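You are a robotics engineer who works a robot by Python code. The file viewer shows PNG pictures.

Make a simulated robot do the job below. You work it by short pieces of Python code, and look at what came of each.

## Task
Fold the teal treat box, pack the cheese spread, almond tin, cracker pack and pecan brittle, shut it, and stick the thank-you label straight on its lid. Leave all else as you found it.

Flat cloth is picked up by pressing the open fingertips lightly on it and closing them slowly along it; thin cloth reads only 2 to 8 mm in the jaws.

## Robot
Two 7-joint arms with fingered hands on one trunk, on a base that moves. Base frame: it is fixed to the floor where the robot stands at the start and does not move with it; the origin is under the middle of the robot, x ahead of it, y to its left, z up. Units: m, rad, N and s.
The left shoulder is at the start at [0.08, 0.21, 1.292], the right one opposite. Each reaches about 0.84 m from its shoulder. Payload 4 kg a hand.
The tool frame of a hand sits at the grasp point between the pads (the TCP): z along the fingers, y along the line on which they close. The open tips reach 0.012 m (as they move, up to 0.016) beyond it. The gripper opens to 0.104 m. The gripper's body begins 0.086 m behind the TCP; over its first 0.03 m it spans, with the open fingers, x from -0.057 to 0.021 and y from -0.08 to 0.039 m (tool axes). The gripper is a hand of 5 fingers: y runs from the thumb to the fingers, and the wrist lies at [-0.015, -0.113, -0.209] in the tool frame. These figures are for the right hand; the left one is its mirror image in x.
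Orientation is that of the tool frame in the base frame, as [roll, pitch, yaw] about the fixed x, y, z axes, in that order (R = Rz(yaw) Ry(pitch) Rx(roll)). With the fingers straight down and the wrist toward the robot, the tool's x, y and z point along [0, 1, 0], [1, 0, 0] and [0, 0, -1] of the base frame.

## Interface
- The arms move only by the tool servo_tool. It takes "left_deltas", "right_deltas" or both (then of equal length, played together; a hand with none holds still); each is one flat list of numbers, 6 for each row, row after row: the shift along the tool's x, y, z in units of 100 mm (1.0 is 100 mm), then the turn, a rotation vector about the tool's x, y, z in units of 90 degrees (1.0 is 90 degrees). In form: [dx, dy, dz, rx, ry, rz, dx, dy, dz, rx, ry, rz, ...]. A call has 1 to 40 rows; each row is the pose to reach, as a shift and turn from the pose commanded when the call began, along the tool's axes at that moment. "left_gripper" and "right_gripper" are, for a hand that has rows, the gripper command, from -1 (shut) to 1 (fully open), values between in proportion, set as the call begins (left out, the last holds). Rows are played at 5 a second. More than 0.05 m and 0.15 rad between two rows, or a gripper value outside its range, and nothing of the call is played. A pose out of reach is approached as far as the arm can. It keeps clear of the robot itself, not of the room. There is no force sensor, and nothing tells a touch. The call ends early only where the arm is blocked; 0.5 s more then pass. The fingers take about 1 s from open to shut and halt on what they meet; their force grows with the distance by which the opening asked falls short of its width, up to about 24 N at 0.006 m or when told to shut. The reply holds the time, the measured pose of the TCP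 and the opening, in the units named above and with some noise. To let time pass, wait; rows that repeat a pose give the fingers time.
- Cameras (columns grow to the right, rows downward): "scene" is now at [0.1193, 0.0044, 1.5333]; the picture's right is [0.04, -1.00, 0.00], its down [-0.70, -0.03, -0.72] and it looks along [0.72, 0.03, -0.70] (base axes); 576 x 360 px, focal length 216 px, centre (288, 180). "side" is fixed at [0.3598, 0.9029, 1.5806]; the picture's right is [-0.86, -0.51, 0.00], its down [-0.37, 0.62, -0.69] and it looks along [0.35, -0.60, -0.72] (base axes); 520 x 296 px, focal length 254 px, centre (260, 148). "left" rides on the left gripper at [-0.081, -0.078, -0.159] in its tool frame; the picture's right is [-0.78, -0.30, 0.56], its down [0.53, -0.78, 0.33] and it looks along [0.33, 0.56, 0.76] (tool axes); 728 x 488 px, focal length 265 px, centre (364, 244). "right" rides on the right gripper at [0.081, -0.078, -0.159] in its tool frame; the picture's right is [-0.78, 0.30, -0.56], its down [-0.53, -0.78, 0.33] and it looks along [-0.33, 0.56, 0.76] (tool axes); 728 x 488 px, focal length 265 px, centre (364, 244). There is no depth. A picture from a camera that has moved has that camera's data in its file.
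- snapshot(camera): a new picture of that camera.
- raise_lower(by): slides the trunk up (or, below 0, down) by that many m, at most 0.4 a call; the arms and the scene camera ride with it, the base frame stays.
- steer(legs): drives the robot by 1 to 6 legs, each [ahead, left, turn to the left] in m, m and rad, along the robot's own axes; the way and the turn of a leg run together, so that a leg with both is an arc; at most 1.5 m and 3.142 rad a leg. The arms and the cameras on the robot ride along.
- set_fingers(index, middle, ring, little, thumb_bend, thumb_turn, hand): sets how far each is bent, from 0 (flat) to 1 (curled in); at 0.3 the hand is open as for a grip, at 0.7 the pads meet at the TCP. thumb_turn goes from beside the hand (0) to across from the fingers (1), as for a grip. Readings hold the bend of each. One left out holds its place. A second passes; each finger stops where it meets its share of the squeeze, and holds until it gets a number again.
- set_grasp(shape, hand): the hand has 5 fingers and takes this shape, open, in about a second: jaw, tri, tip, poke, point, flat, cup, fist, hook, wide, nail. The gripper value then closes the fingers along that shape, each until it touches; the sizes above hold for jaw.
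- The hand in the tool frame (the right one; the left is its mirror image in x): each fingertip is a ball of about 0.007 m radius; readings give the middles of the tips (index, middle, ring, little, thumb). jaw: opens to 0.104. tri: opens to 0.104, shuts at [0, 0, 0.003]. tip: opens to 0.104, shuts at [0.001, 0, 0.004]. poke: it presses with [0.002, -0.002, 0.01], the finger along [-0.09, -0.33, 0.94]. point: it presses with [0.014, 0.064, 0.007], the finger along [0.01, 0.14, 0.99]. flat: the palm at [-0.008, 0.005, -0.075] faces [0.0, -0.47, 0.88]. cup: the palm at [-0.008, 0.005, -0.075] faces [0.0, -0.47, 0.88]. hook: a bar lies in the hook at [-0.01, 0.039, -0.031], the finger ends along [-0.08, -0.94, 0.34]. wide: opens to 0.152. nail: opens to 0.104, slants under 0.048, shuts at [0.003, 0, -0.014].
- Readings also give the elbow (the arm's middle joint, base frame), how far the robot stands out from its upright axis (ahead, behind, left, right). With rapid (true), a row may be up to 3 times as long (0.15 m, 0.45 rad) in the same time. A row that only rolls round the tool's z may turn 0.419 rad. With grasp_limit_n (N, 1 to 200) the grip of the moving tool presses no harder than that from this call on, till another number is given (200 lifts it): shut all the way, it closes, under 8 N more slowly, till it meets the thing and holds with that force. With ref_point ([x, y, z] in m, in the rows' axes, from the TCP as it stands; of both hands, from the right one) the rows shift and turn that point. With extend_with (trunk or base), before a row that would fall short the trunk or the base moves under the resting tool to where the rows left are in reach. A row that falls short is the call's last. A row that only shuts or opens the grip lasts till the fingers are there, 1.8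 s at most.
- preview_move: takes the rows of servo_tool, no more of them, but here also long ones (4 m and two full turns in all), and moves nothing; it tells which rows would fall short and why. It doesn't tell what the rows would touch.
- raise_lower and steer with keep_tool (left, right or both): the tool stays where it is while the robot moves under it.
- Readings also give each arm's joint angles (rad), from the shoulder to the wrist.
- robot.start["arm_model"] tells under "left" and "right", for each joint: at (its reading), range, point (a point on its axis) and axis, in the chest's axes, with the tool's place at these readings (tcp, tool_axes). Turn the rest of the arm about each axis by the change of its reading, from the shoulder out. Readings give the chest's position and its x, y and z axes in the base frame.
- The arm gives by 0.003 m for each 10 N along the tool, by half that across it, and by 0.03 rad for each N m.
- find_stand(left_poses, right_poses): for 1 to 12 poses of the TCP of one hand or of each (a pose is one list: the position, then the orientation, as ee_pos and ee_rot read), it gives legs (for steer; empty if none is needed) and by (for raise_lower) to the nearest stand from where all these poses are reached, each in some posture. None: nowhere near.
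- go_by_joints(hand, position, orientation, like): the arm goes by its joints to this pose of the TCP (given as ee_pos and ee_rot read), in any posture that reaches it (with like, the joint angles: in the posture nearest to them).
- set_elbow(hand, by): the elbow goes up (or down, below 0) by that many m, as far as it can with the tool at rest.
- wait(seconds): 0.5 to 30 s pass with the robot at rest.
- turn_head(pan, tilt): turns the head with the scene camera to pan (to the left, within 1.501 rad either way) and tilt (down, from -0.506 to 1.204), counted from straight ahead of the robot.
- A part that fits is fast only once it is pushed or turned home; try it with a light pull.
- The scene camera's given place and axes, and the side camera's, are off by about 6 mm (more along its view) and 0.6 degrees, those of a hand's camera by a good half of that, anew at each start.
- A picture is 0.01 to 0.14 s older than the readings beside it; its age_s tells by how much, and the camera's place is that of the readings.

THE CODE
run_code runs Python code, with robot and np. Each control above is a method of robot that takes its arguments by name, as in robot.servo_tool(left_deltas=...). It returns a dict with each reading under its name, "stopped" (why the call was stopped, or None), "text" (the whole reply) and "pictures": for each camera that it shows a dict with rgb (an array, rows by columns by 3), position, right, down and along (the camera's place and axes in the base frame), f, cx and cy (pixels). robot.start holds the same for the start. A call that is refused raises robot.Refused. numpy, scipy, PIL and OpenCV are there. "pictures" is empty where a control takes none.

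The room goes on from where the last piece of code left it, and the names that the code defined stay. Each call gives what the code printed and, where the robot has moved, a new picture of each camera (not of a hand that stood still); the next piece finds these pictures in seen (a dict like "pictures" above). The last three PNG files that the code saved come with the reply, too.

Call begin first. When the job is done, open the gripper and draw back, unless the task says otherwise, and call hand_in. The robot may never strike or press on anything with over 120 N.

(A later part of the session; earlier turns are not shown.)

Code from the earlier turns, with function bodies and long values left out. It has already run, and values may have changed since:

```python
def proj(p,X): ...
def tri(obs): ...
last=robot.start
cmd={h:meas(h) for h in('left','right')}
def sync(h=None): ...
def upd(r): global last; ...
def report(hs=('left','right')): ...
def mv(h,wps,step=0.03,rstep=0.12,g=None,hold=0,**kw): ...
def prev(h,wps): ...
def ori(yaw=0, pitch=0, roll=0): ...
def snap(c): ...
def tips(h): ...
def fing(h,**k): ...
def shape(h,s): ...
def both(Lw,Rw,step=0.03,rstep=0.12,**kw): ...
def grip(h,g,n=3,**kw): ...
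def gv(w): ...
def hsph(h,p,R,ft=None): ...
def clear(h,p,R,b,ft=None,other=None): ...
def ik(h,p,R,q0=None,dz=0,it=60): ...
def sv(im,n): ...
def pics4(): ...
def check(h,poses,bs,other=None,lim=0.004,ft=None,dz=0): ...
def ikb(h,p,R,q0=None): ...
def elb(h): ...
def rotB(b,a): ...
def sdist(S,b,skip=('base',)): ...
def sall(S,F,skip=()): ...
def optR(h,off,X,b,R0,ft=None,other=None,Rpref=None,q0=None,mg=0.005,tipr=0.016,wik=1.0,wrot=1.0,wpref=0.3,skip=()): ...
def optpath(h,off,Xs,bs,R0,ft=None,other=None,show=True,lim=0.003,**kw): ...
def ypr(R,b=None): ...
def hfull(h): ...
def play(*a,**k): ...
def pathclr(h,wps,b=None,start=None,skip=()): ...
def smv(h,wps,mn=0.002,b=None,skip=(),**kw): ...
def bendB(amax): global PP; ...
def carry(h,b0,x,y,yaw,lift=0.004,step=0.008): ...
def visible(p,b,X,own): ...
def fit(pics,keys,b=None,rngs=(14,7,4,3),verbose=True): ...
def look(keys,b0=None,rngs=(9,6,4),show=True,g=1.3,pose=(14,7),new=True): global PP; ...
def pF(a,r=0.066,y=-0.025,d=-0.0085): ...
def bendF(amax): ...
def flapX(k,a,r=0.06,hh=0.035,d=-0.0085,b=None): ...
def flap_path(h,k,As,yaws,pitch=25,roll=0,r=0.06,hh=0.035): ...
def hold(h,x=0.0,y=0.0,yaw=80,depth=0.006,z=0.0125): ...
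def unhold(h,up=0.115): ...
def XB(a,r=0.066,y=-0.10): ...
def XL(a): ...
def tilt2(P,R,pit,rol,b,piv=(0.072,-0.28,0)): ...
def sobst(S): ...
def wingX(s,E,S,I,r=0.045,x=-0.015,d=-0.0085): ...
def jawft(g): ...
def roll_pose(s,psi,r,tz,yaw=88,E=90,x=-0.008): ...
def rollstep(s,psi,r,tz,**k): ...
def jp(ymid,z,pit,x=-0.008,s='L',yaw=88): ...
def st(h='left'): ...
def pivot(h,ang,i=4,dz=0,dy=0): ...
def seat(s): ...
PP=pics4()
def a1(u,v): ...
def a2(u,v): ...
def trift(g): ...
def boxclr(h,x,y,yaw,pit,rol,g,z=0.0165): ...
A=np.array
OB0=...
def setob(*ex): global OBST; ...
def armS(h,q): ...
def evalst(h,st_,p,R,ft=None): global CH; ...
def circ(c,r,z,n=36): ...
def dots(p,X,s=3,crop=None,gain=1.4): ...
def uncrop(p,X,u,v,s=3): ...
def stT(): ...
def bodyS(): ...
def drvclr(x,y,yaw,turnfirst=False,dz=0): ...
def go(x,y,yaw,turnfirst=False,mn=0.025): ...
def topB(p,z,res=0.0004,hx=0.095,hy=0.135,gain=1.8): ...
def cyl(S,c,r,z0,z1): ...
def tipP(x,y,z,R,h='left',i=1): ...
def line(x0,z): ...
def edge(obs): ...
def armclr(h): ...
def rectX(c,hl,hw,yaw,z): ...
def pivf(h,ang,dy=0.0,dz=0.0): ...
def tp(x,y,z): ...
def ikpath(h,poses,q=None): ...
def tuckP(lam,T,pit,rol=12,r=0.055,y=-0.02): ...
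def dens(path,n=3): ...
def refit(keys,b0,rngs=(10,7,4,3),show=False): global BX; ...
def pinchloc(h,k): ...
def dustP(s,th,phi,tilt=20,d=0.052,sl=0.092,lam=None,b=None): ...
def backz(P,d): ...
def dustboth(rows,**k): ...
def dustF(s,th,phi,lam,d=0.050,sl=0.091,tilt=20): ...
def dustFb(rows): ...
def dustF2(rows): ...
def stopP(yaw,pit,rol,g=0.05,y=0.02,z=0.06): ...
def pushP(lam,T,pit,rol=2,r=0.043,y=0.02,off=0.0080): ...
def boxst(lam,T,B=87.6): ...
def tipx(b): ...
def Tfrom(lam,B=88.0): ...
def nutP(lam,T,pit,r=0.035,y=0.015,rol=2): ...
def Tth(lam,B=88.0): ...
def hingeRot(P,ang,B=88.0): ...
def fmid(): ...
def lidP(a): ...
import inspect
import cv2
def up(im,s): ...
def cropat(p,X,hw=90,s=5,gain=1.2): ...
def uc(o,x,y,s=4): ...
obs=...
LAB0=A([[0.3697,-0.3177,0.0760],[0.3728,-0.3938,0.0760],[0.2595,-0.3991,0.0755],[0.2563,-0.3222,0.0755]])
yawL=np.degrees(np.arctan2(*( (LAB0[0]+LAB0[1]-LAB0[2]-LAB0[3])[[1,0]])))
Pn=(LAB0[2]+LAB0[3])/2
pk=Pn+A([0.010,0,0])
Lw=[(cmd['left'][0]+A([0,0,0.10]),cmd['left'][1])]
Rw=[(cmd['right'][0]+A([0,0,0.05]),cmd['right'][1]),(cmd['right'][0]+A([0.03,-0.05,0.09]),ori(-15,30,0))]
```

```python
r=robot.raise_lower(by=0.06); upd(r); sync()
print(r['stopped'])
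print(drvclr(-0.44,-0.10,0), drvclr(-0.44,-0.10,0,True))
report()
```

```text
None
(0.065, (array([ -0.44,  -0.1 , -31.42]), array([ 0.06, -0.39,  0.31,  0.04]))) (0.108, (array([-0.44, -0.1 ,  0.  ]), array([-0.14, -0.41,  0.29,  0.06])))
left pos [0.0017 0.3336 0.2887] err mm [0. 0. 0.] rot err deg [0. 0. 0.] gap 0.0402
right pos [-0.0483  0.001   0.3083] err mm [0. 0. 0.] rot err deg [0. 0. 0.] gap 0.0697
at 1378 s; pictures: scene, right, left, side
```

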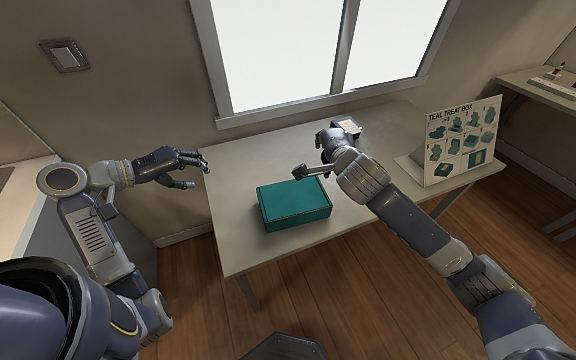

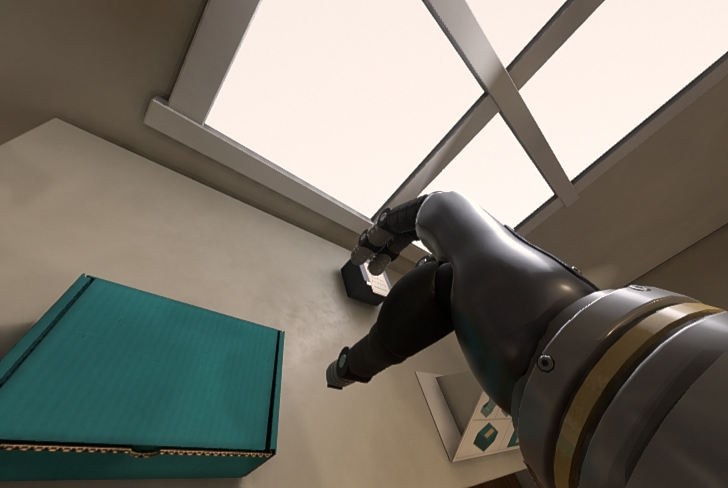

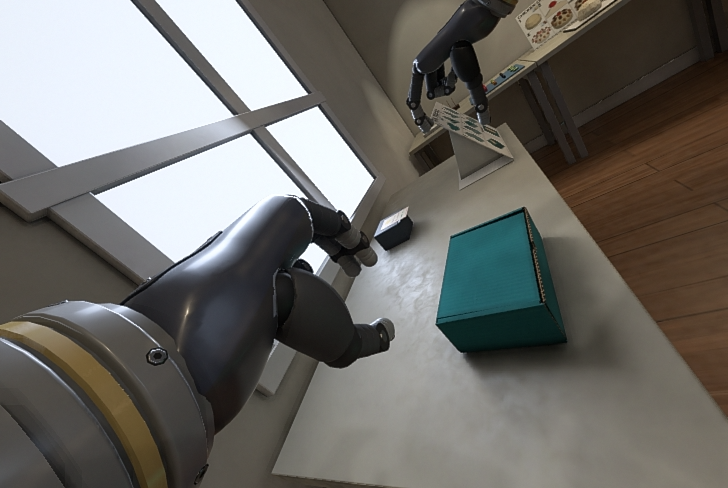

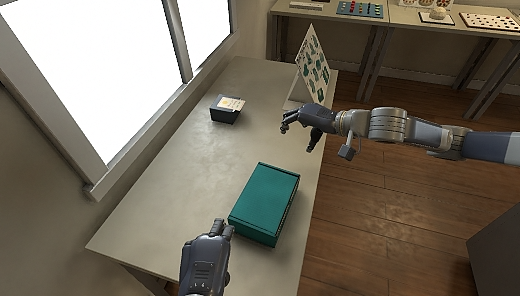

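```python
print(drvclr(-0.50,0.10,0))
go(-0.50,0.10,0)
print(stT())
print(drvclr(-0.43,-0.10,0))
go(-0.43,-0.10,0)
print(stT()); report()
r=robot.turn_head(pan=-0.25,tilt=0.75); upd(r)
```

```text
(0.15, (array([ -0.5 ,   0.1 , -31.42]), array([-0.22,  0.3 ,  0.2 ,  0.06])))
drive clearance (0.15, (array([ -0.5 ,   0.1 , -31.42]), array([-0.22,  0.3 ,  0.2 ,  0.06])))
None [0.0838 0.4392 0.196 ]
(np.float64(-0.4956702791551411), np.float64(0.09742350185016449), np.float64(-0.14002721543586283))
(0.103, (array([-0.43, -0.1 ,  0.  ]), array([-0.14, -0.41,  0.29,  0.06])))
drive clearance (0.103, (array([-0.43, -0.1 ,  0.  ]), array([-0.14, -0.41,  0.29,  0.06])))
None [0.1864 0.2596 0.19  ]
(np.float64(-0.4304909224258798), np.float64(-0.0988787433136637), np.float64(-0.48380189251435723))
left pos [0.0128 0.22   0.2903] err mm [0. 0. 0.] rot err deg [0. 0. 0.] gap 0.0402
right pos [ 0.1433 -0.0886  0.3081] err mm [0. 0. 0.] rot err deg [0. 0. 0.] gap 0.0697
at 1384 s; pictures: scene, right, left, side
```

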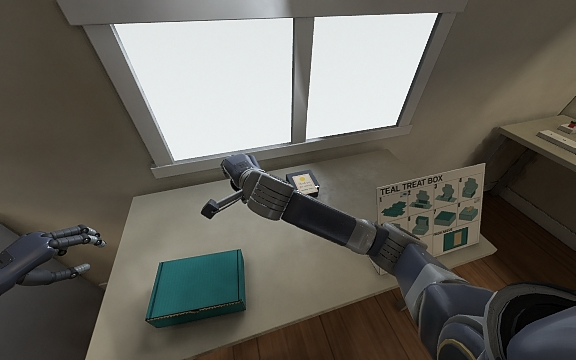

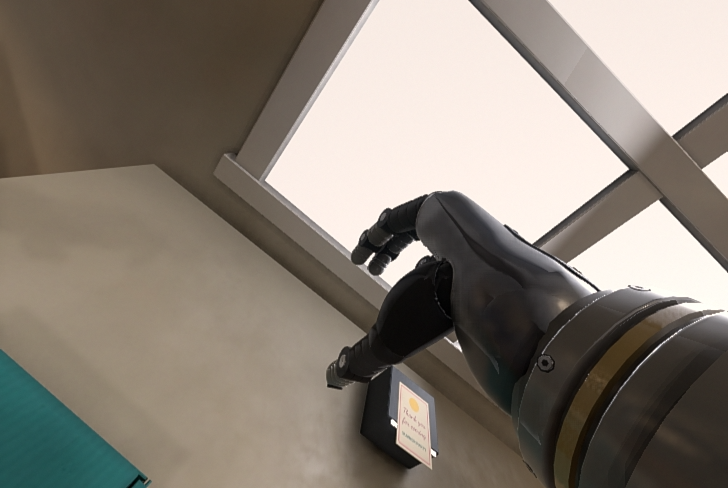

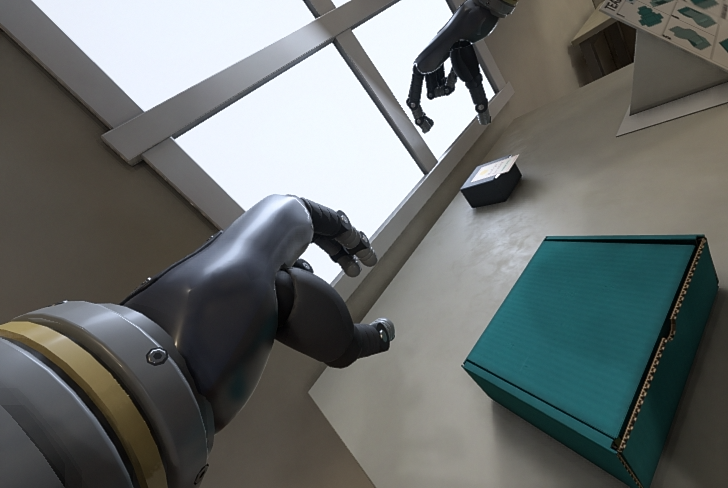

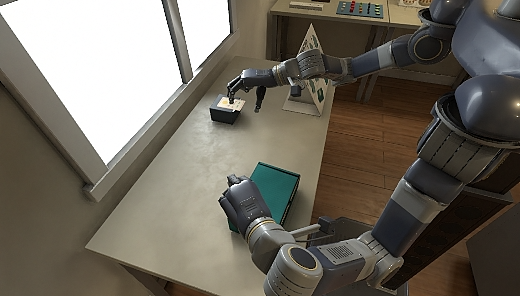

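```python
def rdt(h,n=1):
    return A(last[h+'_fingertips']),A(last[h+'_bend'])
shape('right','tri')
grip('right',-1,n=3,grasp_limit_n=10)
print('tri shut',*rdt('right'),last['right_finger_gap'],sep='\n')
grip('right',0,n=3)
CAL={'f':[],'t':[]}
for b in (0.5,0.6,0.65,0.7,0.75,0.8,0.85):
    fing('right',index=b,middle=b,thumb_bend=0.3,thumb_turn=1.0)
    t,bb=rdt('right'); CAL['f'].append((b,t[0],t[1])); print(b,bb[:2],np.round(t[0]*1000,1),np.round(t[1]*1000,1))
fing('right',index=0.35,middle=0.35)
for b in (0.4,0.5,0.55,0.6,0.65,0.7,0.75):
    fing('right',thumb_bend=b)
    t,bb=rdt('right'); CAL['t'].append((b,t[4])); print(b,bb[4],np.round(t[4]*1000,1))
```

```text
tri shut
[[ 0.0096  0.0515  0.0046]
 [-0.0093  0.0028  0.0042]
 [-0.0255 -0.0074 -0.0556]
 [-0.0364 -0.0081 -0.0623]
 [-0.0003 -0.0054  0.003 ]]
[0.34 0.71 0.95 0.96 0.75 1.  ]
0.0206
0.5 [0.5 0.5] [ 5.8 33.5  3.3] [-10.6  32.3   3.6]
0.6 [0.6 0.6] [ 5.8 20.1  4.1] [-10.9  20.5   3.8]
0.65 [0.65 0.65] [ 6.1 14.4  3.9] [-10.5  13.6   4.1]
0.7 [0.7 0.7] [5.9 6.5 4.2] [-11.5   7.2   3.9]
0.75 [0.72 0.74] [6.5 1.4 1.1] [-9.6 -2.  -3.7]
0.8 [0.76 0.79] [ 5.3 -5.8 -4.9] [ -8.9  -8.6 -14.1]
0.85 [0.8  0.84] [  3.4 -11.6 -12.6] [ -9.4 -13.8 -24.4]
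0.4 0.42 [  0.6 -46.1   3.1]
0.5 0.48 [ -0.5 -34.4   3.1]
0.55 0.49 [ -0.1 -26.5   3.2]
0.6 0.48 [  0.1 -21.4   3. ]
0.65 0.65 [  0.  -12.3   1.7]
0.7 0.7 [ 1.3 -4.6  1.4]
0.75 0.76 [ 2.   2.6 -2.1]
at 1409 s; pictures: scene, right, side
```

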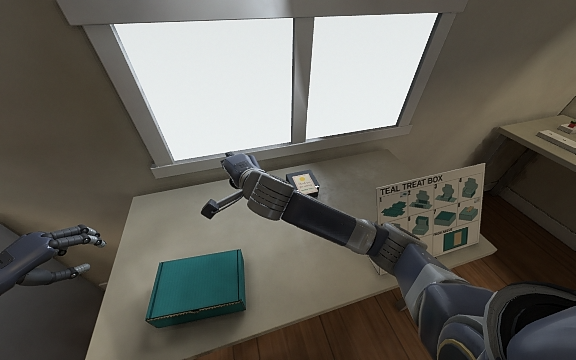

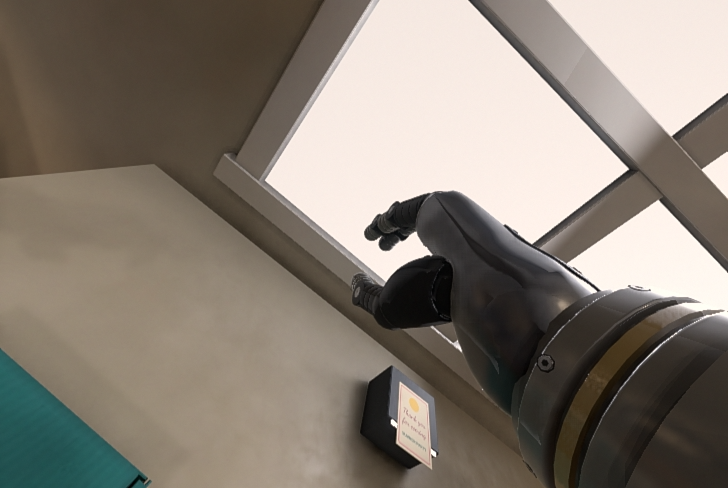

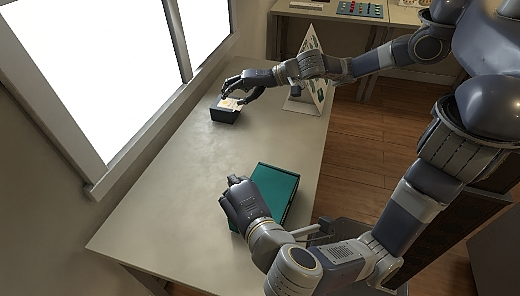

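```python
shape('right','tri')
Rk=ori(yawL,60,0)
w=[(A([0.16,-0.22,0.27]),ori(8,45,0)),(A([0.19,-0.355,0.20]),Rk)]
prev('right',w)
print(pathclr('right',w))
r=mv('right',w,g=gv(0.04))
print(armclr('right'), elb('right'), last['right_joint angles'])
for lim in (200,10,5):
    grip('right',gv(0.03),n=4,grasp_limit_n=200)
    grip('right',-1,n=4,grasp_limit_n=lim)
    t,b=rdt('right'); print(lim,b,np.round(t[[0,1,4]]*1000,1).tolist(),last['right_finger_gap'],last['time_s'])
grip('right',gv(0.03),n=4,grasp_limit_n=200)
t,b=rdt('right'); print(b,np.round(t[[0,1,4]]*1000,1).tolist(),last['right_finger_gap'])
```

```text
every row is in reach
right fingertips at the last pose, as now bent (base frame): [[0.872, 0.148, 1.049], [0.878, 0.132, 1.05], [0.8, 0.095, 1.022], [0.797, 0.083, 1.025], [0.817, 0.126, 0.949]]
(np.float64(0.06040653239236245), (37, 38, 'wrist', 'obst'), np.float64(0.24185533988835842))
right pos [ 0.1893 -0.3541  0.2019] err mm [-0.7  0.9  1.9] rot err deg [ 0.  -0.   0.1] gap 0.0399
0.059 [-0.3461 -0.3682  0.1815] [1.189, 0.213, -1.145, 1.496, -0.527, 0.147, 0.728]
200 [0.7  0.72 1.   1.   0.7  1.  ] [[8.6, 5.0, 4.0], [-9.2, 0.0, 1.0], [1.4, 3.2, 1.1]] 0.0 1416.3
10 [0.7  0.71 0.99 1.   0.7  1.  ] [[8.2, 5.4, 2.7], [-9.0, 2.2, 2.3], [-0.2, -4.1, 1.2]] 0.0001 1420.6
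5 [0.7  0.71 0.99 1.   0.7  1.  ] [[9.3, 2.3, 3.9], [-9.3, 2.6, 3.4], [0.1, -6.3, 3.5]] 0.0 1424.7
[0.59 0.59 0.95 0.96 0.59 1.  ] [[8.8, 22.0, 3.5], [-7.9, 21.9, 4.3], [-0.4, -22.7, 2.1]] 0.0292
at 1427 s; pictures: scene, right, side
```

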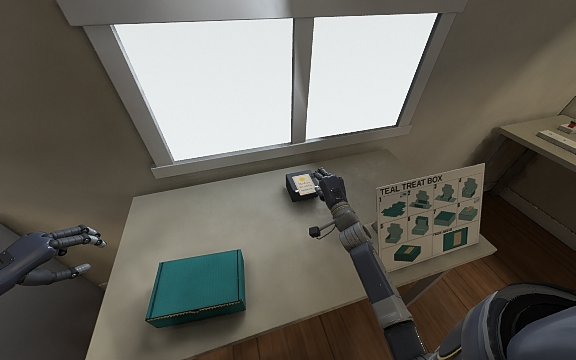

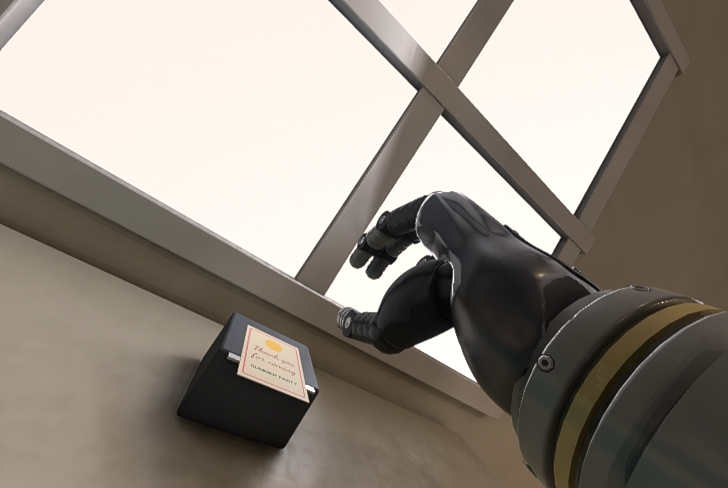

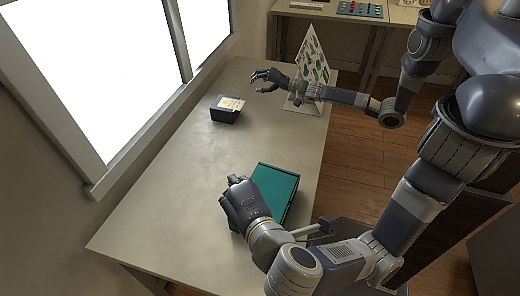

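```python
E=[snap('right')]
r=robot.raise_lower(by=-0.04); upd(r); sync()
for pt in ([0.205,-0.40,0.15],[0.215,-0.362,0.10]):
    w=[(A(pt),Rk)]
    print(pathclr('right',w))
    r=mv('right',w)
    print(armclr('right'), elb('right'), last['right_joint angles'])
    robot.wait(seconds=0.5)
    E.append(snap('right'))
ims=[]
for p in E:
    uv=A(proj(p,LAB0)); print(np.round(uv,1).tolist())
    c,o=cropat(p,[0.29,-0.358,0.07],hw=100,s=5,gain=1.3); print(o)
    for u,v in uv.reshape(-1,2):
        cv2.circle(c,(int((u-o[0]+0.5)*5),int((v-o[1]+0.5)*5)),5,(0,255,0),1)
    ims.append(c)
for i,c in enumerate(ims): sv(c,'e%d.png'%i)
```

```text
(np.float64(0.011539857550882118), (6, 7, 'wrist', 'obst'), np.float64(0.4575743311089988))
right pos [ 0.2031 -0.4014  0.1508] err mm [-1.9 -1.4  0.8] rot err deg [ 0.  -0.1  0. ] gap 0.0292
0.006 [-0.334  -0.3921  0.1528] [1.145, 0.312, -1.049, 1.368, -0.548, 0.243, 0.826]
(np.float64(0.016238371642473173), (0, 8, 'wrist', 'obst'), np.float64(0.4733643498810124))
right pos [ 0.2148 -0.3608  0.1004] err mm [-0.2  1.2  0.4] rot err deg [-0.1  0.   0.1] gap 0.0292
0.045 [-0.3216 -0.3581  0.1441] [0.768, 0.237, -0.705, 1.201, -0.309, 0.344, 0.461]
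[[248.9, 324.5], [298.9, 348.2], [310.9, 401.7], [239.0, 372.8]]
(171, 273)
[[236.6, 274.9], [290.7, 303.7], [300.0, 342.8], [219.4, 304.1]]
(158, 216)
[[287.6, 259.5], [337.2, 288.9], [366.3, 320.6], [295.6, 280.4]]
(221, 196)
at 1431 s; pictures: scene, right, left, side, e0.png, e1.png, e2.png
```

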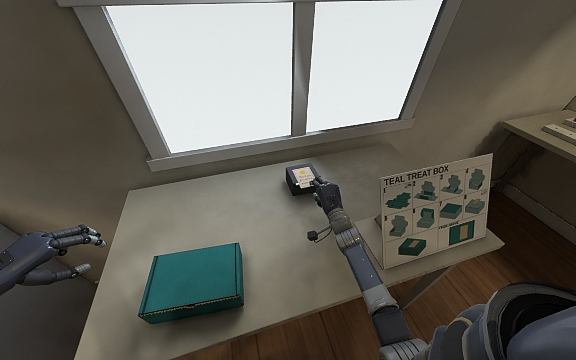

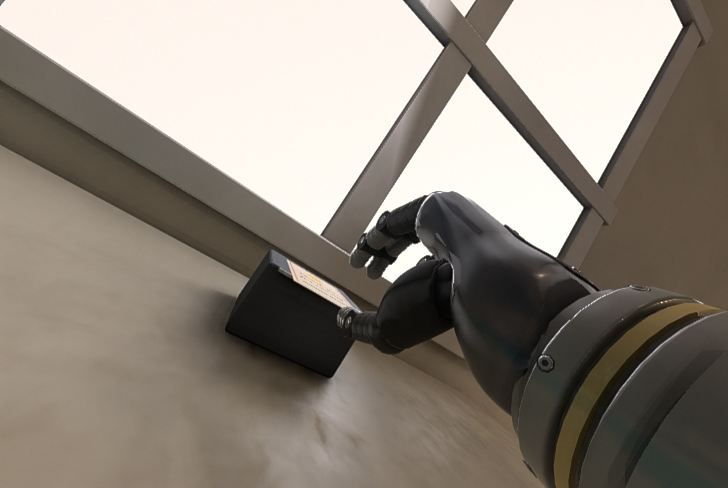

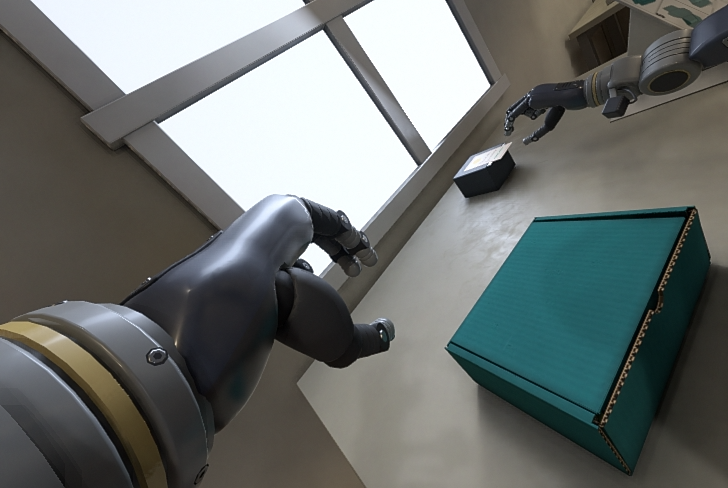

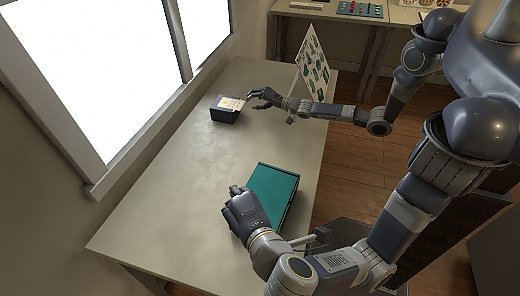

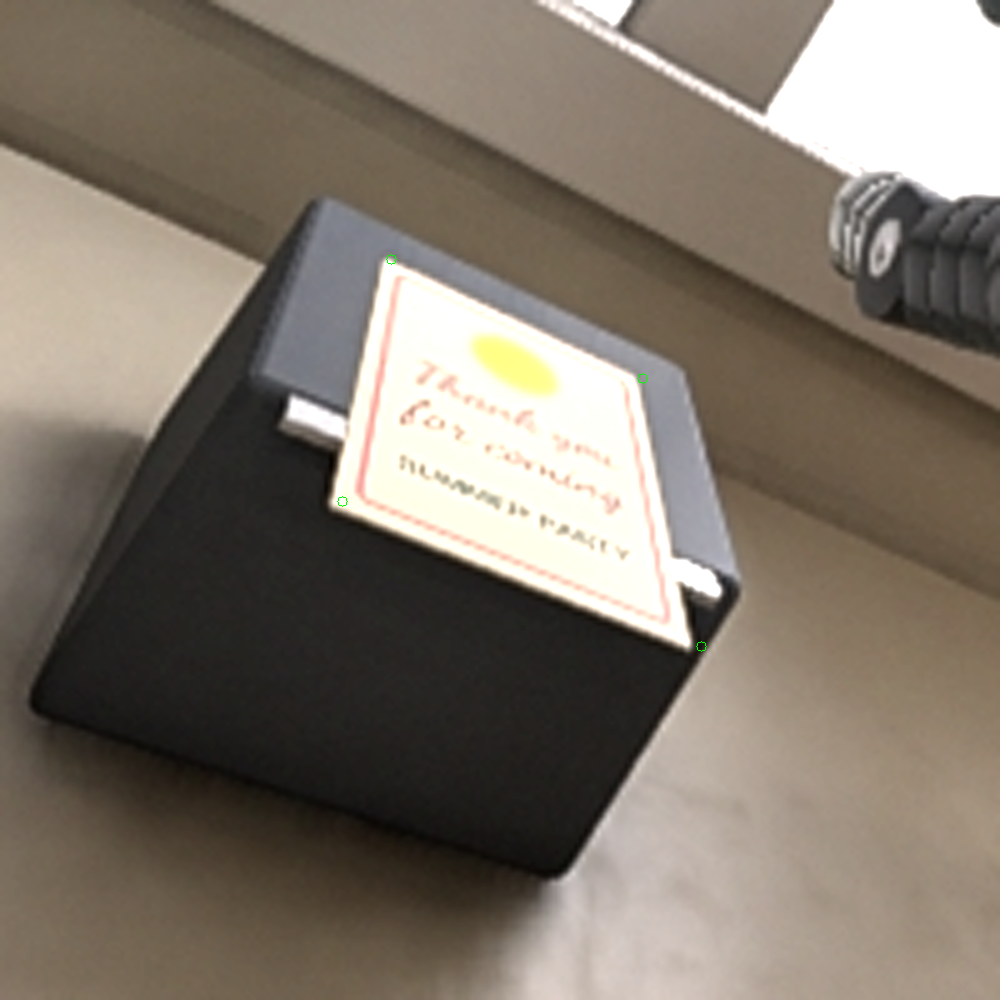

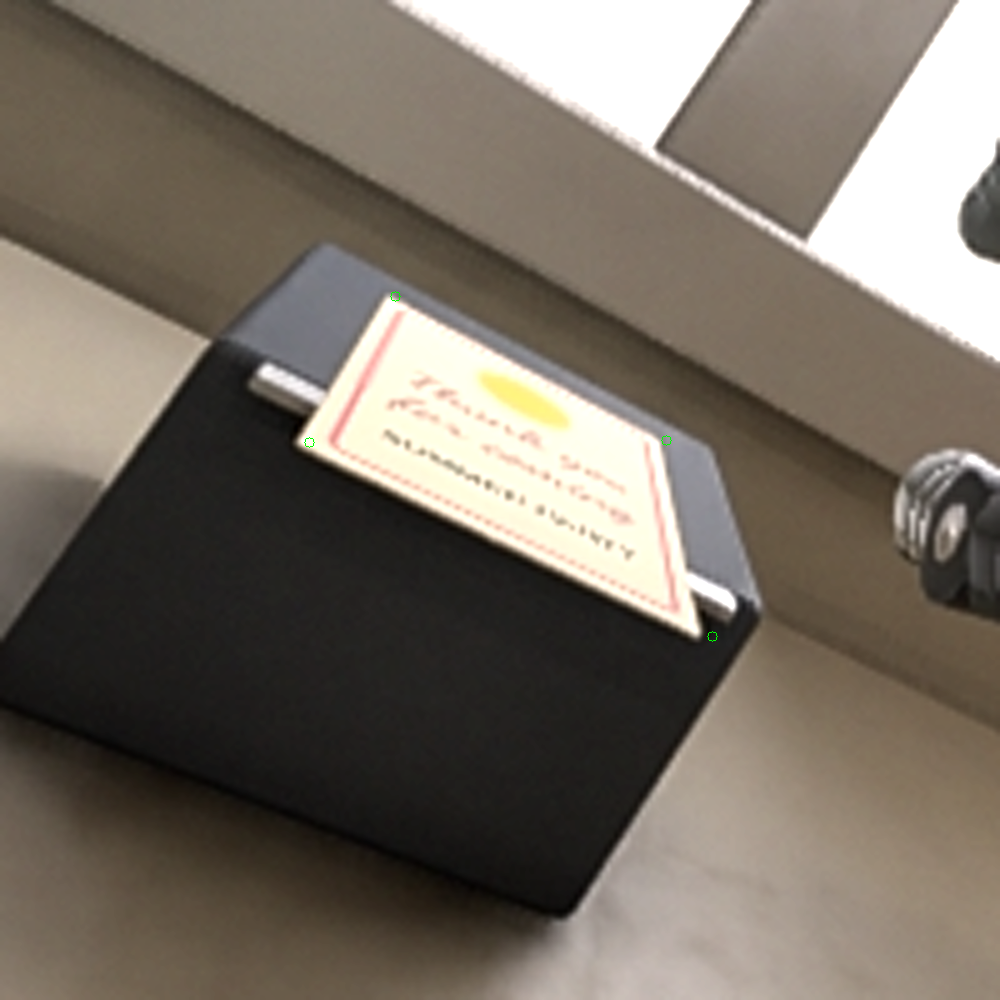

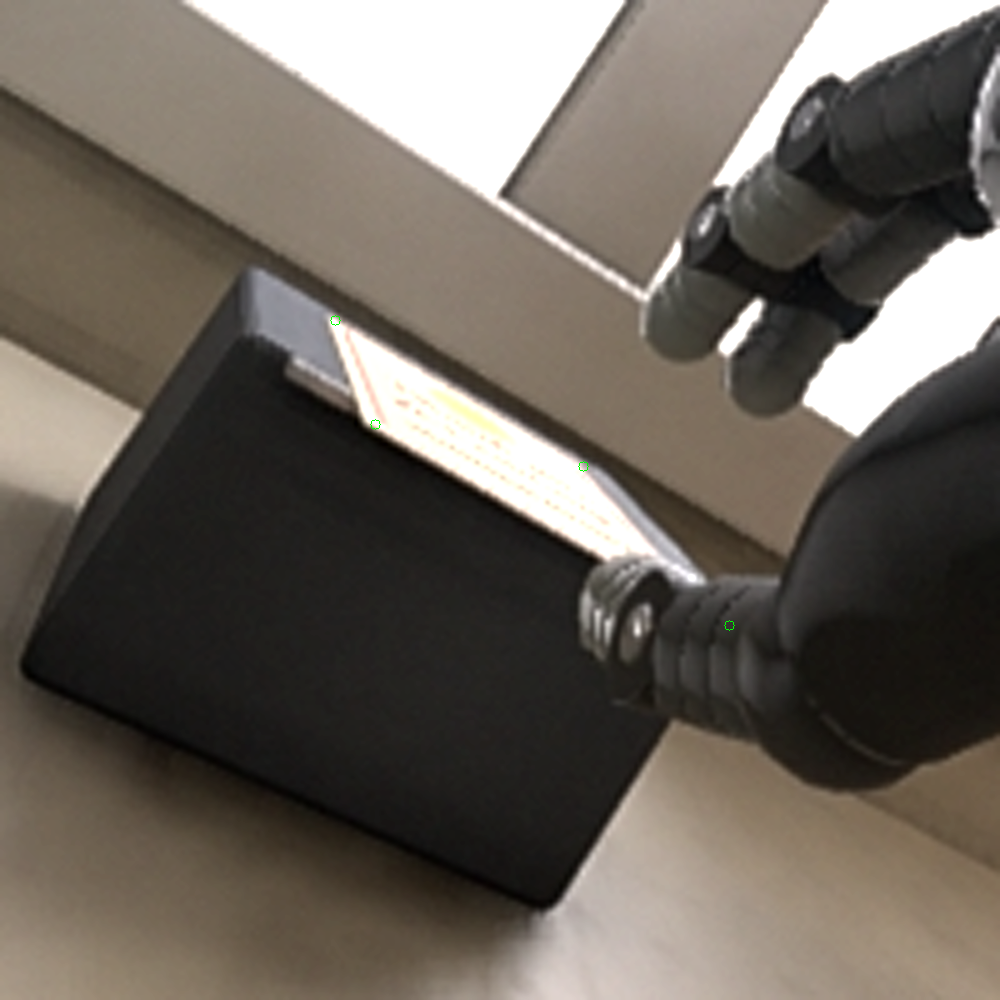

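```python
oe=[(171,273),(158,216),(221,196)]
pts={'FL':[(386,260),(388,294),(329,317)],'FR':[(637,379),(658,440),(580,466)],'NR':[(692,649),(701,637),None],'NL':[(330,506),(297,441),(365,425)],'barL':[(283,420),(252,381),(287,370)]}
LB={}
for k,v in pts.items():
    o=[(E[i],*uc(oe[i],*q,s=5)) for i,q in enumerate(v) if q]
    X,res=tri(o); LB[k]=X
    print(k,np.round(X,4),np.round(res,1).tolist())
    if k in obs:
        X2,res=tri(o+obs[k]); print('   all',np.round(X2,4),np.round(res,1).tolist())
sd=snap('side')
old=None
for n in ['S0','S1','D0','D','Ps','B1s']:
    p=globals()[n]; print(n,p['rgb'].shape)
    if p['rgb'].shape==sd['rgb'].shape and old is None: old=p
a=up(old['rgb'][10:135,190:360],5); b=up(sd['rgb'][10:135,190:360],5)
sv(np.vstack([a,b]),'a.png')
```

```text
FL [ 0.3675 -0.3161  0.0761] [[-0.2, -0.1], [-0.0, 0.1], [0.2, 0.0]]
   all [ 0.3704 -0.3168  0.0755] [[0.3, -0.3], [0.6, 0.4], [0.3, 0.5], [-0.1, 0.6], [-0.3, -0.1], [0.2, 0.8], [-0.3, -1.2]]
FR [ 0.3697 -0.3918  0.076 ] [[-0.1, 0.2], [0.3, 0.0], [-0.1, -0.2]]
   all [ 0.3736 -0.3932  0.0752] [[0.2, -0.1], [0.8, 0.2], [-0.2, 0.2], [0.3, 0.5], [-0.7, 0.1], [0.0, -0.2]]
NR [ 0.2576 -0.3969  0.0752] [[-0.0, 0.0], [0.0, -0.0]]
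   all [ 0.26   -0.3986  0.074 ] [[0.5, 0.1], [0.8, 0.8], [0.3, 0.9], [-0.5, -0.9], [-0.7, 0.6]]
NL [ 0.2546 -0.3206  0.075 ] [[0.1, -0.2], [-0.3, 0.4], [0.1, -0.2]]
   all [ 0.2566 -0.3214  0.0742] [[0.8, -0.3], [0.7, 1.0], [0.3, 0.6], [0.5, 0.6], [-1.0, -0.0], [-0.6, 0.4]]
barL [ 0.2804 -0.3077  0.0723] [[-0.3, -0.2], [-0.2, -0.3], [0.4, 0.5]]
S0 (360, 576, 3)
S1 (360, 576, 3)
D0 (296, 520, 3)
D (296, 520, 3)
Ps (296, 520, 3)
B1s (360, 576, 3)
at 1431 s; pictures: a.png
```

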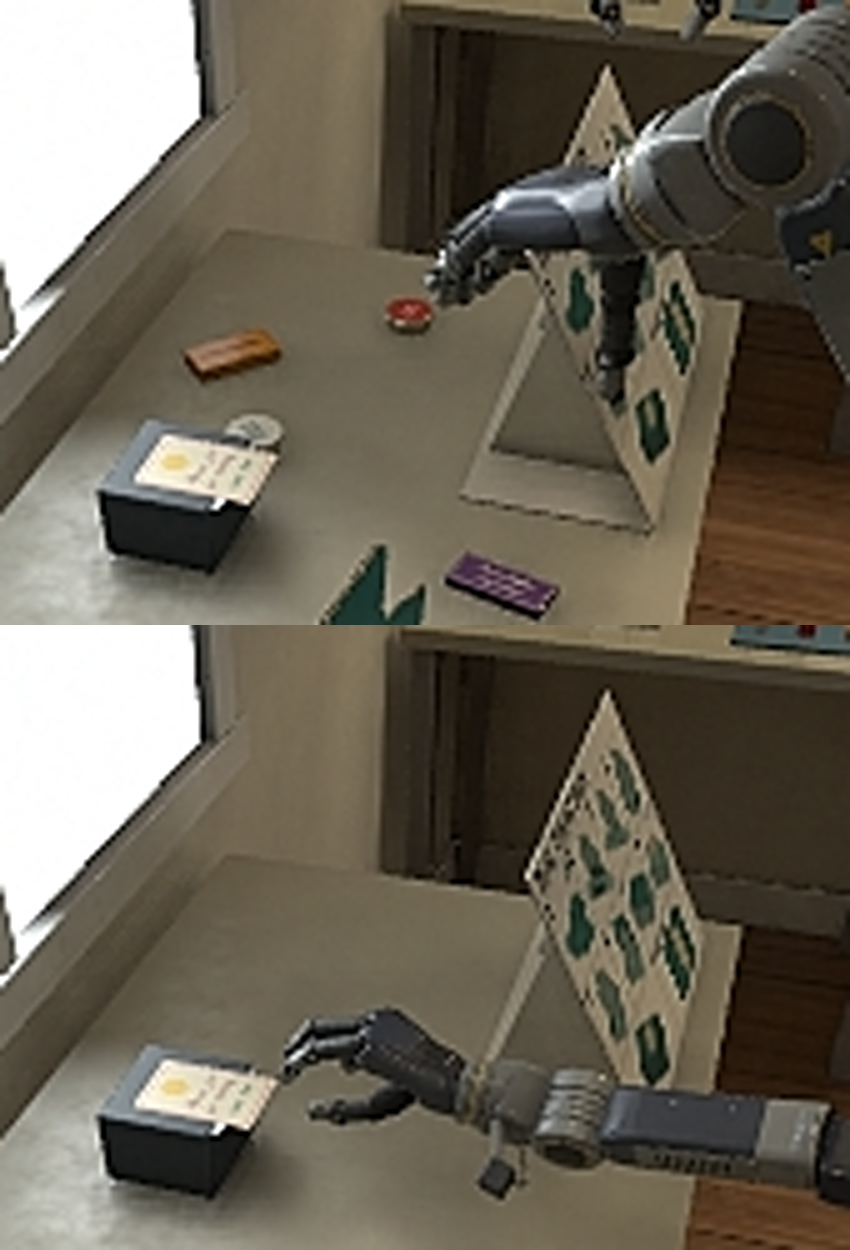

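```python
wl=[(A([0.12,0.02,0.22]),ori(-35,40,0)),(A([0.25,-0.13,0.165]),ori(-35,45,0))]
prev('left',wl); print(pathclr('left',wl))
print(ikb('left',*wl[-1]))
print(armclr('left'),elb('left'))
```

```text
every row is in reach
left fingertips at the last pose, as now bent (base frame): [[0.877, 0.348, 0.98], [0.884, 0.363, 0.98], [0.83, 0.404, 0.999], [0.83, 0.417, 1.002], [0.844, 0.371, 0.942]]
(np.float64(0.10469970018536441), (54, 55, 'wrist', 'box'), np.float64(0.16762998161408443))
(array([ 0.1451,  0.616 , -0.6343,  1.1568,  0.9919, -0.2958, -0.6446]), np.float64(4.1737808536283185e-06), np.float64(1.1218435228371164))
0.157 [-0.2998  0.2139  0.1601]
at 1431 s; pictures: scene, side
```

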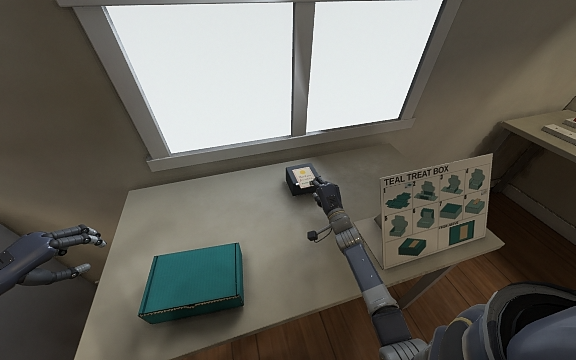

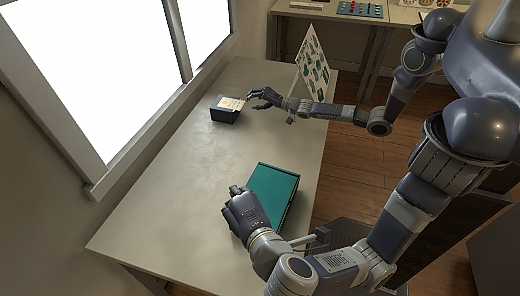

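```python
wl=[(A([0.12,0.02,0.22]),ori(-38,40,0)),(A([0.29,-0.17,0.17]),ori(-42,45,0))]
print(pathclr('left',wl))
r=mv('left',wl[:1]); print(armclr('left'),elb('left'))
r=mv('left',wl[1:]); print(armclr('left'),elb('left'),last['left_joint angles'])
Rk=ori(2.3,61,0)
PK=A([0.2673,-0.3583,0.0769])
w=[(PK+A([-0.035,0,0]),Rk)]
print(pathclr('right',w))
r=mv('right',w,step=0.015)
print(armclr('right'), elb('right'), last['right_joint angles'])
print(np.round(tips('right'),4))
pics4()
c1,o=cropat(PP[0],[0.26,-0.358,0.07],hw=70,s=6,gain=1.3)
c2,o=cropat(PP[1],[0.26,-0.358,0.07],hw=84,s=5,gain=1.3)
sv(np.hstack([c1,c2]),'a.png')
```

```text
(np.float64(0.11242111358958361), (33, 62, 'thumb2', 'box'), np.float64(0.16808327741778492))
left pos [0.12   0.0188 0.2211] err mm [ 0.  -1.2  1.1] rot err deg [0.1 0.2 0.1] gap 0.0402
0.146 [-0.301   0.1548  0.1474]
left pos [ 0.2911 -0.1713  0.1717] err mm [ 1.1 -1.3  1.7] rot err deg [0.2 0.  0.2] gap 0.0402
0.16 [-0.1443  0.1157  0.2173] [-0.019, 0.812, -0.517, 0.84, 1.508, -0.363, -1.166]
(np.float64(0.03139318372473272), (3, 4, 'wrist', 'obst'), np.float64(0.16989268490948065))
right pos [ 0.2317 -0.3579  0.0782] err mm [-0.6  0.4  1.3] rot err deg [-0.2  0.4 -0.1] gap 0.0292
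0.031 [-0.3013 -0.3567  0.1467] [0.595, 0.288, -0.571, 1.047, -0.145, 0.433, 0.291]
[[ 0.2452 -0.3485  0.0956]
 [ 0.2465 -0.3652  0.0952]
 [ 0.1811 -0.3855  0.0996]
 [ 0.1747 -0.3966  0.1014]
 [ 0.2224 -0.3587  0.0574]]
at 1437 s; pictures: scene, right, left, side, a.png
```

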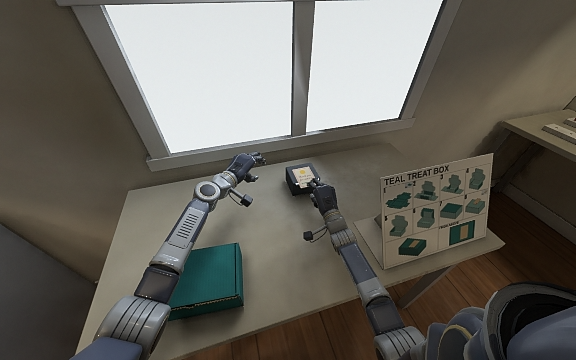

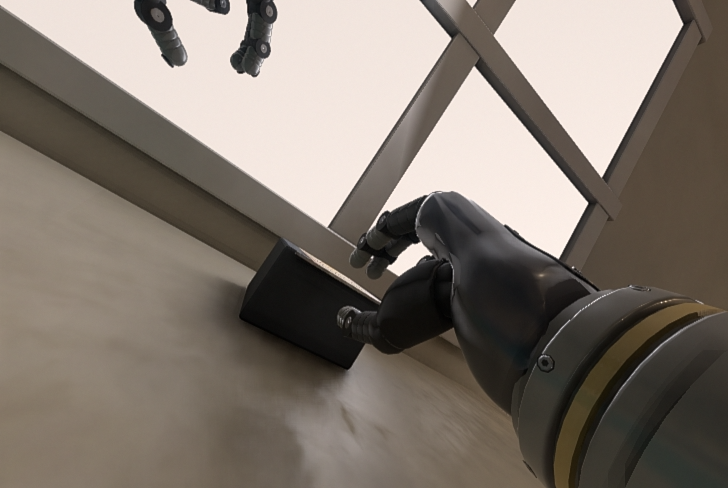

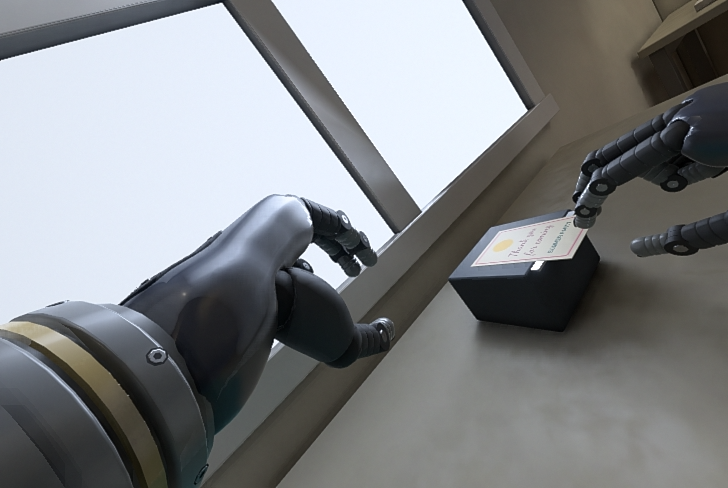

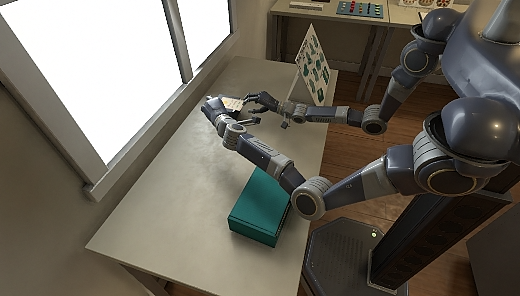

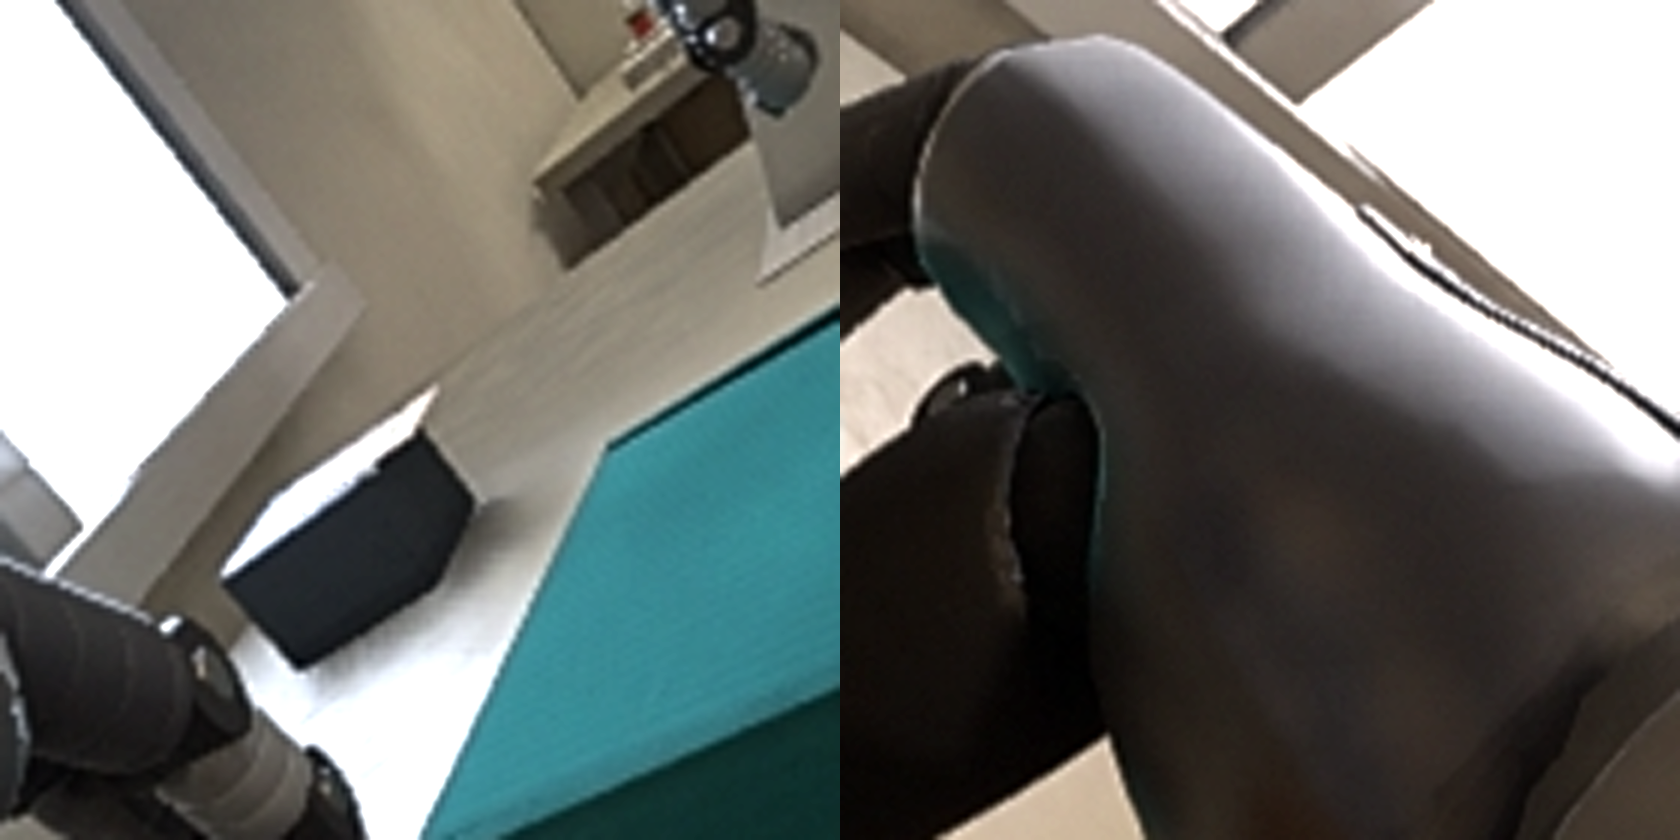

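```python
def v2(X,hw=(90,75),s=(5,6),gain=1.3,marks=None,name='a.png'):
    global PP
    PP=[snap('left'),snap('right')]
    ims=[]
    for p,h_,s_ in zip(PP,hw,s):
        c,o=cropat(p,X,hw=h_,s=s_,gain=gain); print('origin',o,'s',s_)
        if marks is not None:
            for u,v in A(proj(p,A(marks))).reshape(-1,2):
                cv2.circle(c,(int((u-o[0]+0.5)*s_),int((v-o[1]+0.5)*s_)),4,(0,255,0),1)
        ims.append(c)
    H=max(i.shape[0] for i in ims)
    sv(np.hstack([cv2.copyMakeBorder(i,0,H-i.shape[0],0,0,cv2.BORDER_CONSTANT) for i in ims]),name)
LAB1=A([LB['FL'],LB['FR'],LB['NR'],LB['NL']])
r=mv('right',[(PK+A([-0.015,0,-0.001]),Rk)],step=0.008)
r=mv('right',[(PK+A([0,0,-0.001]),Rk)],step=0.005,hold=1)
print(np.round(tips('right')[[0,1,4]],4))
v2([0.265,-0.358,0.07],marks=np.vstack([LAB1,tips('right')[[0,1,4]]]))
```

```text
right pos [ 0.2527 -0.357   0.0761] err mm [0.4 1.3 0.2] rot err deg [-0.2  0.4 -0.1] gap 0.0292
right pos [ 0.2668 -0.3574  0.0755] err mm [-0.5  0.9 -0.4] rot err deg [-0.1  0.3 -0. ] gap 0.0292
[[ 0.2803 -0.348   0.0929]
 [ 0.2816 -0.3647  0.0925]
 [ 0.2576 -0.3582  0.0547]]
origin (488, 150) s 5
origin (285, 220) s 6
at 1439 s; pictures: scene, right, side, a.png
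```

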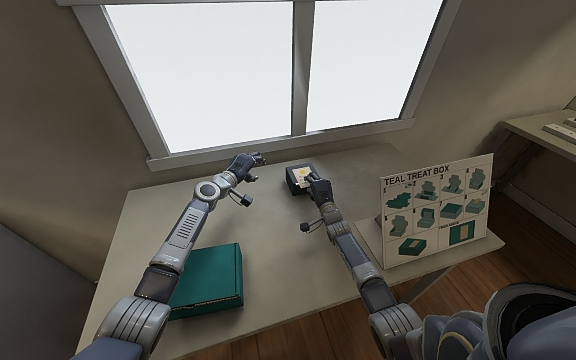

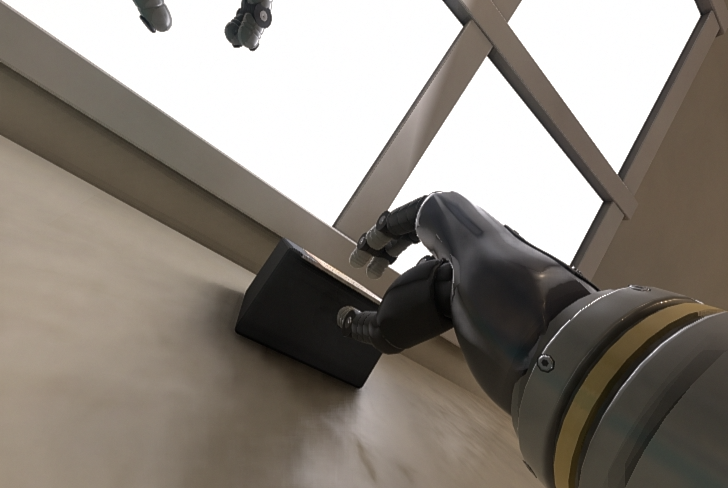

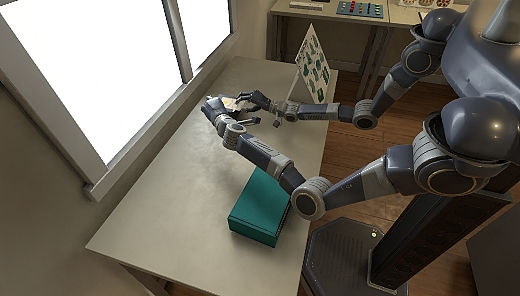

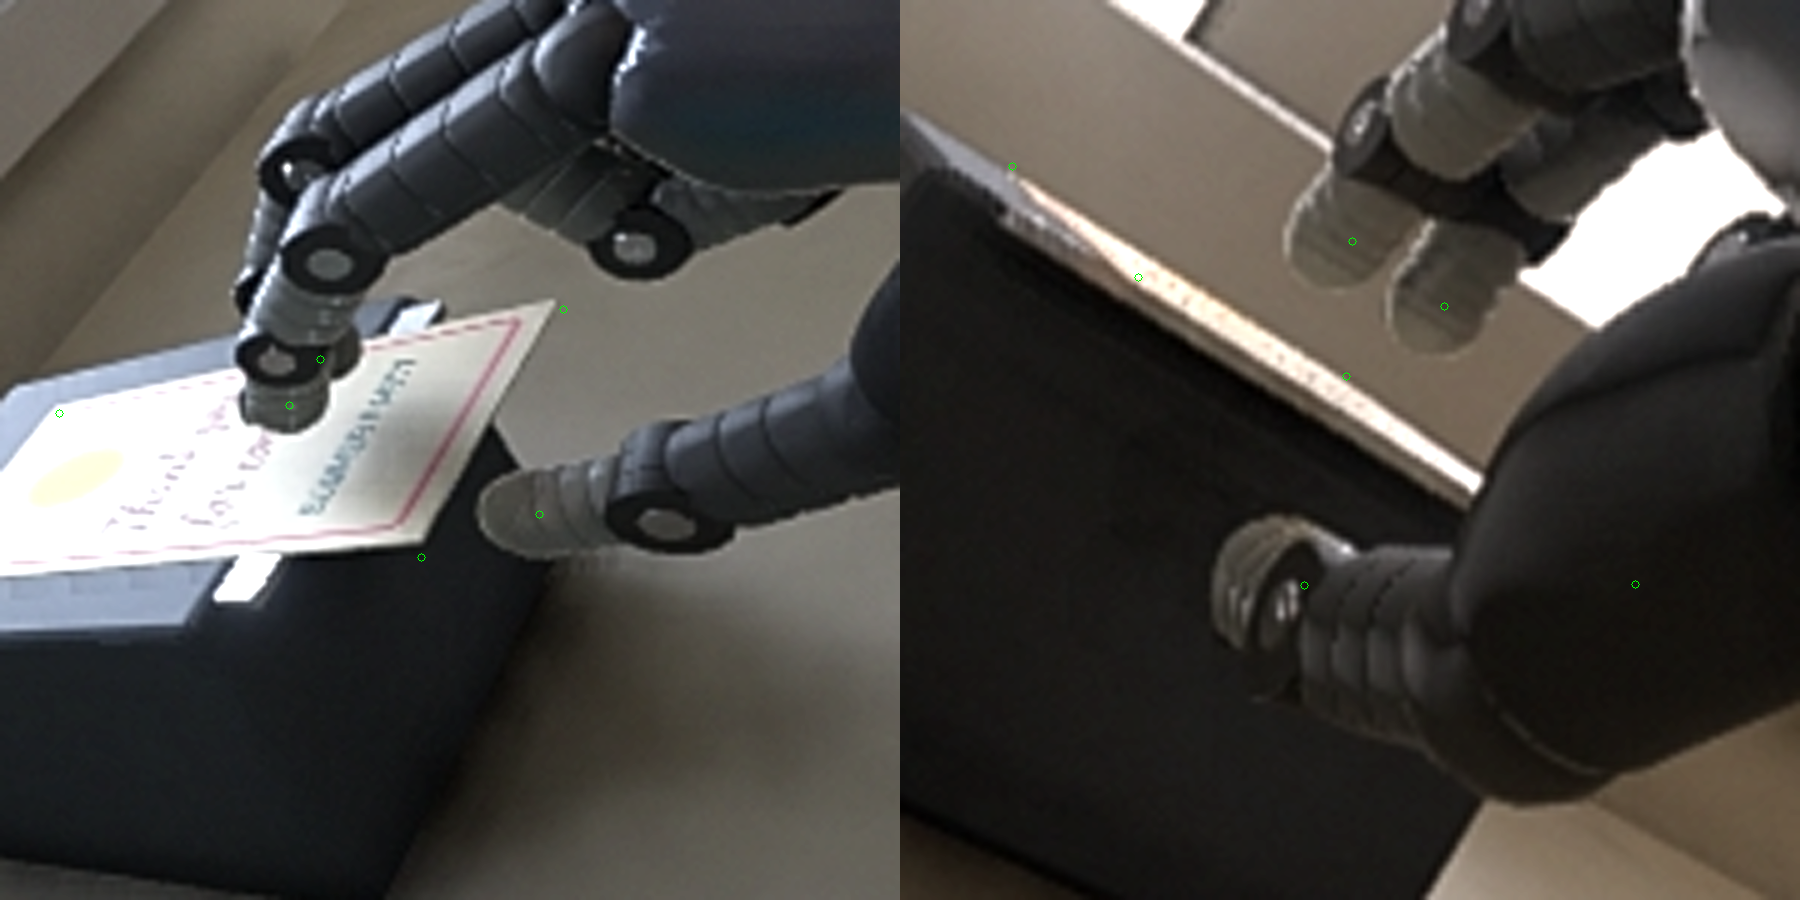

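```python
grip('right',gv(0.010),n=4)
print(np.round(tips('right')[[0,1,4]],4), last['right_finger_gap'])
v2([0.265,-0.358,0.07],hw=(75,56),s=(6,8),marks=np.vstack([LAB1,tips('right')[[0,1,4]]]))
```

```text
[[ 0.2756 -0.3485  0.0843]
 [ 0.2768 -0.3652  0.0838]
 [ 0.2631 -0.3577  0.0629]] 0.0098
origin (503, 165) s 6
origin (303, 239) s 8
at 1441 s; pictures: scene, right, side, a.png
```

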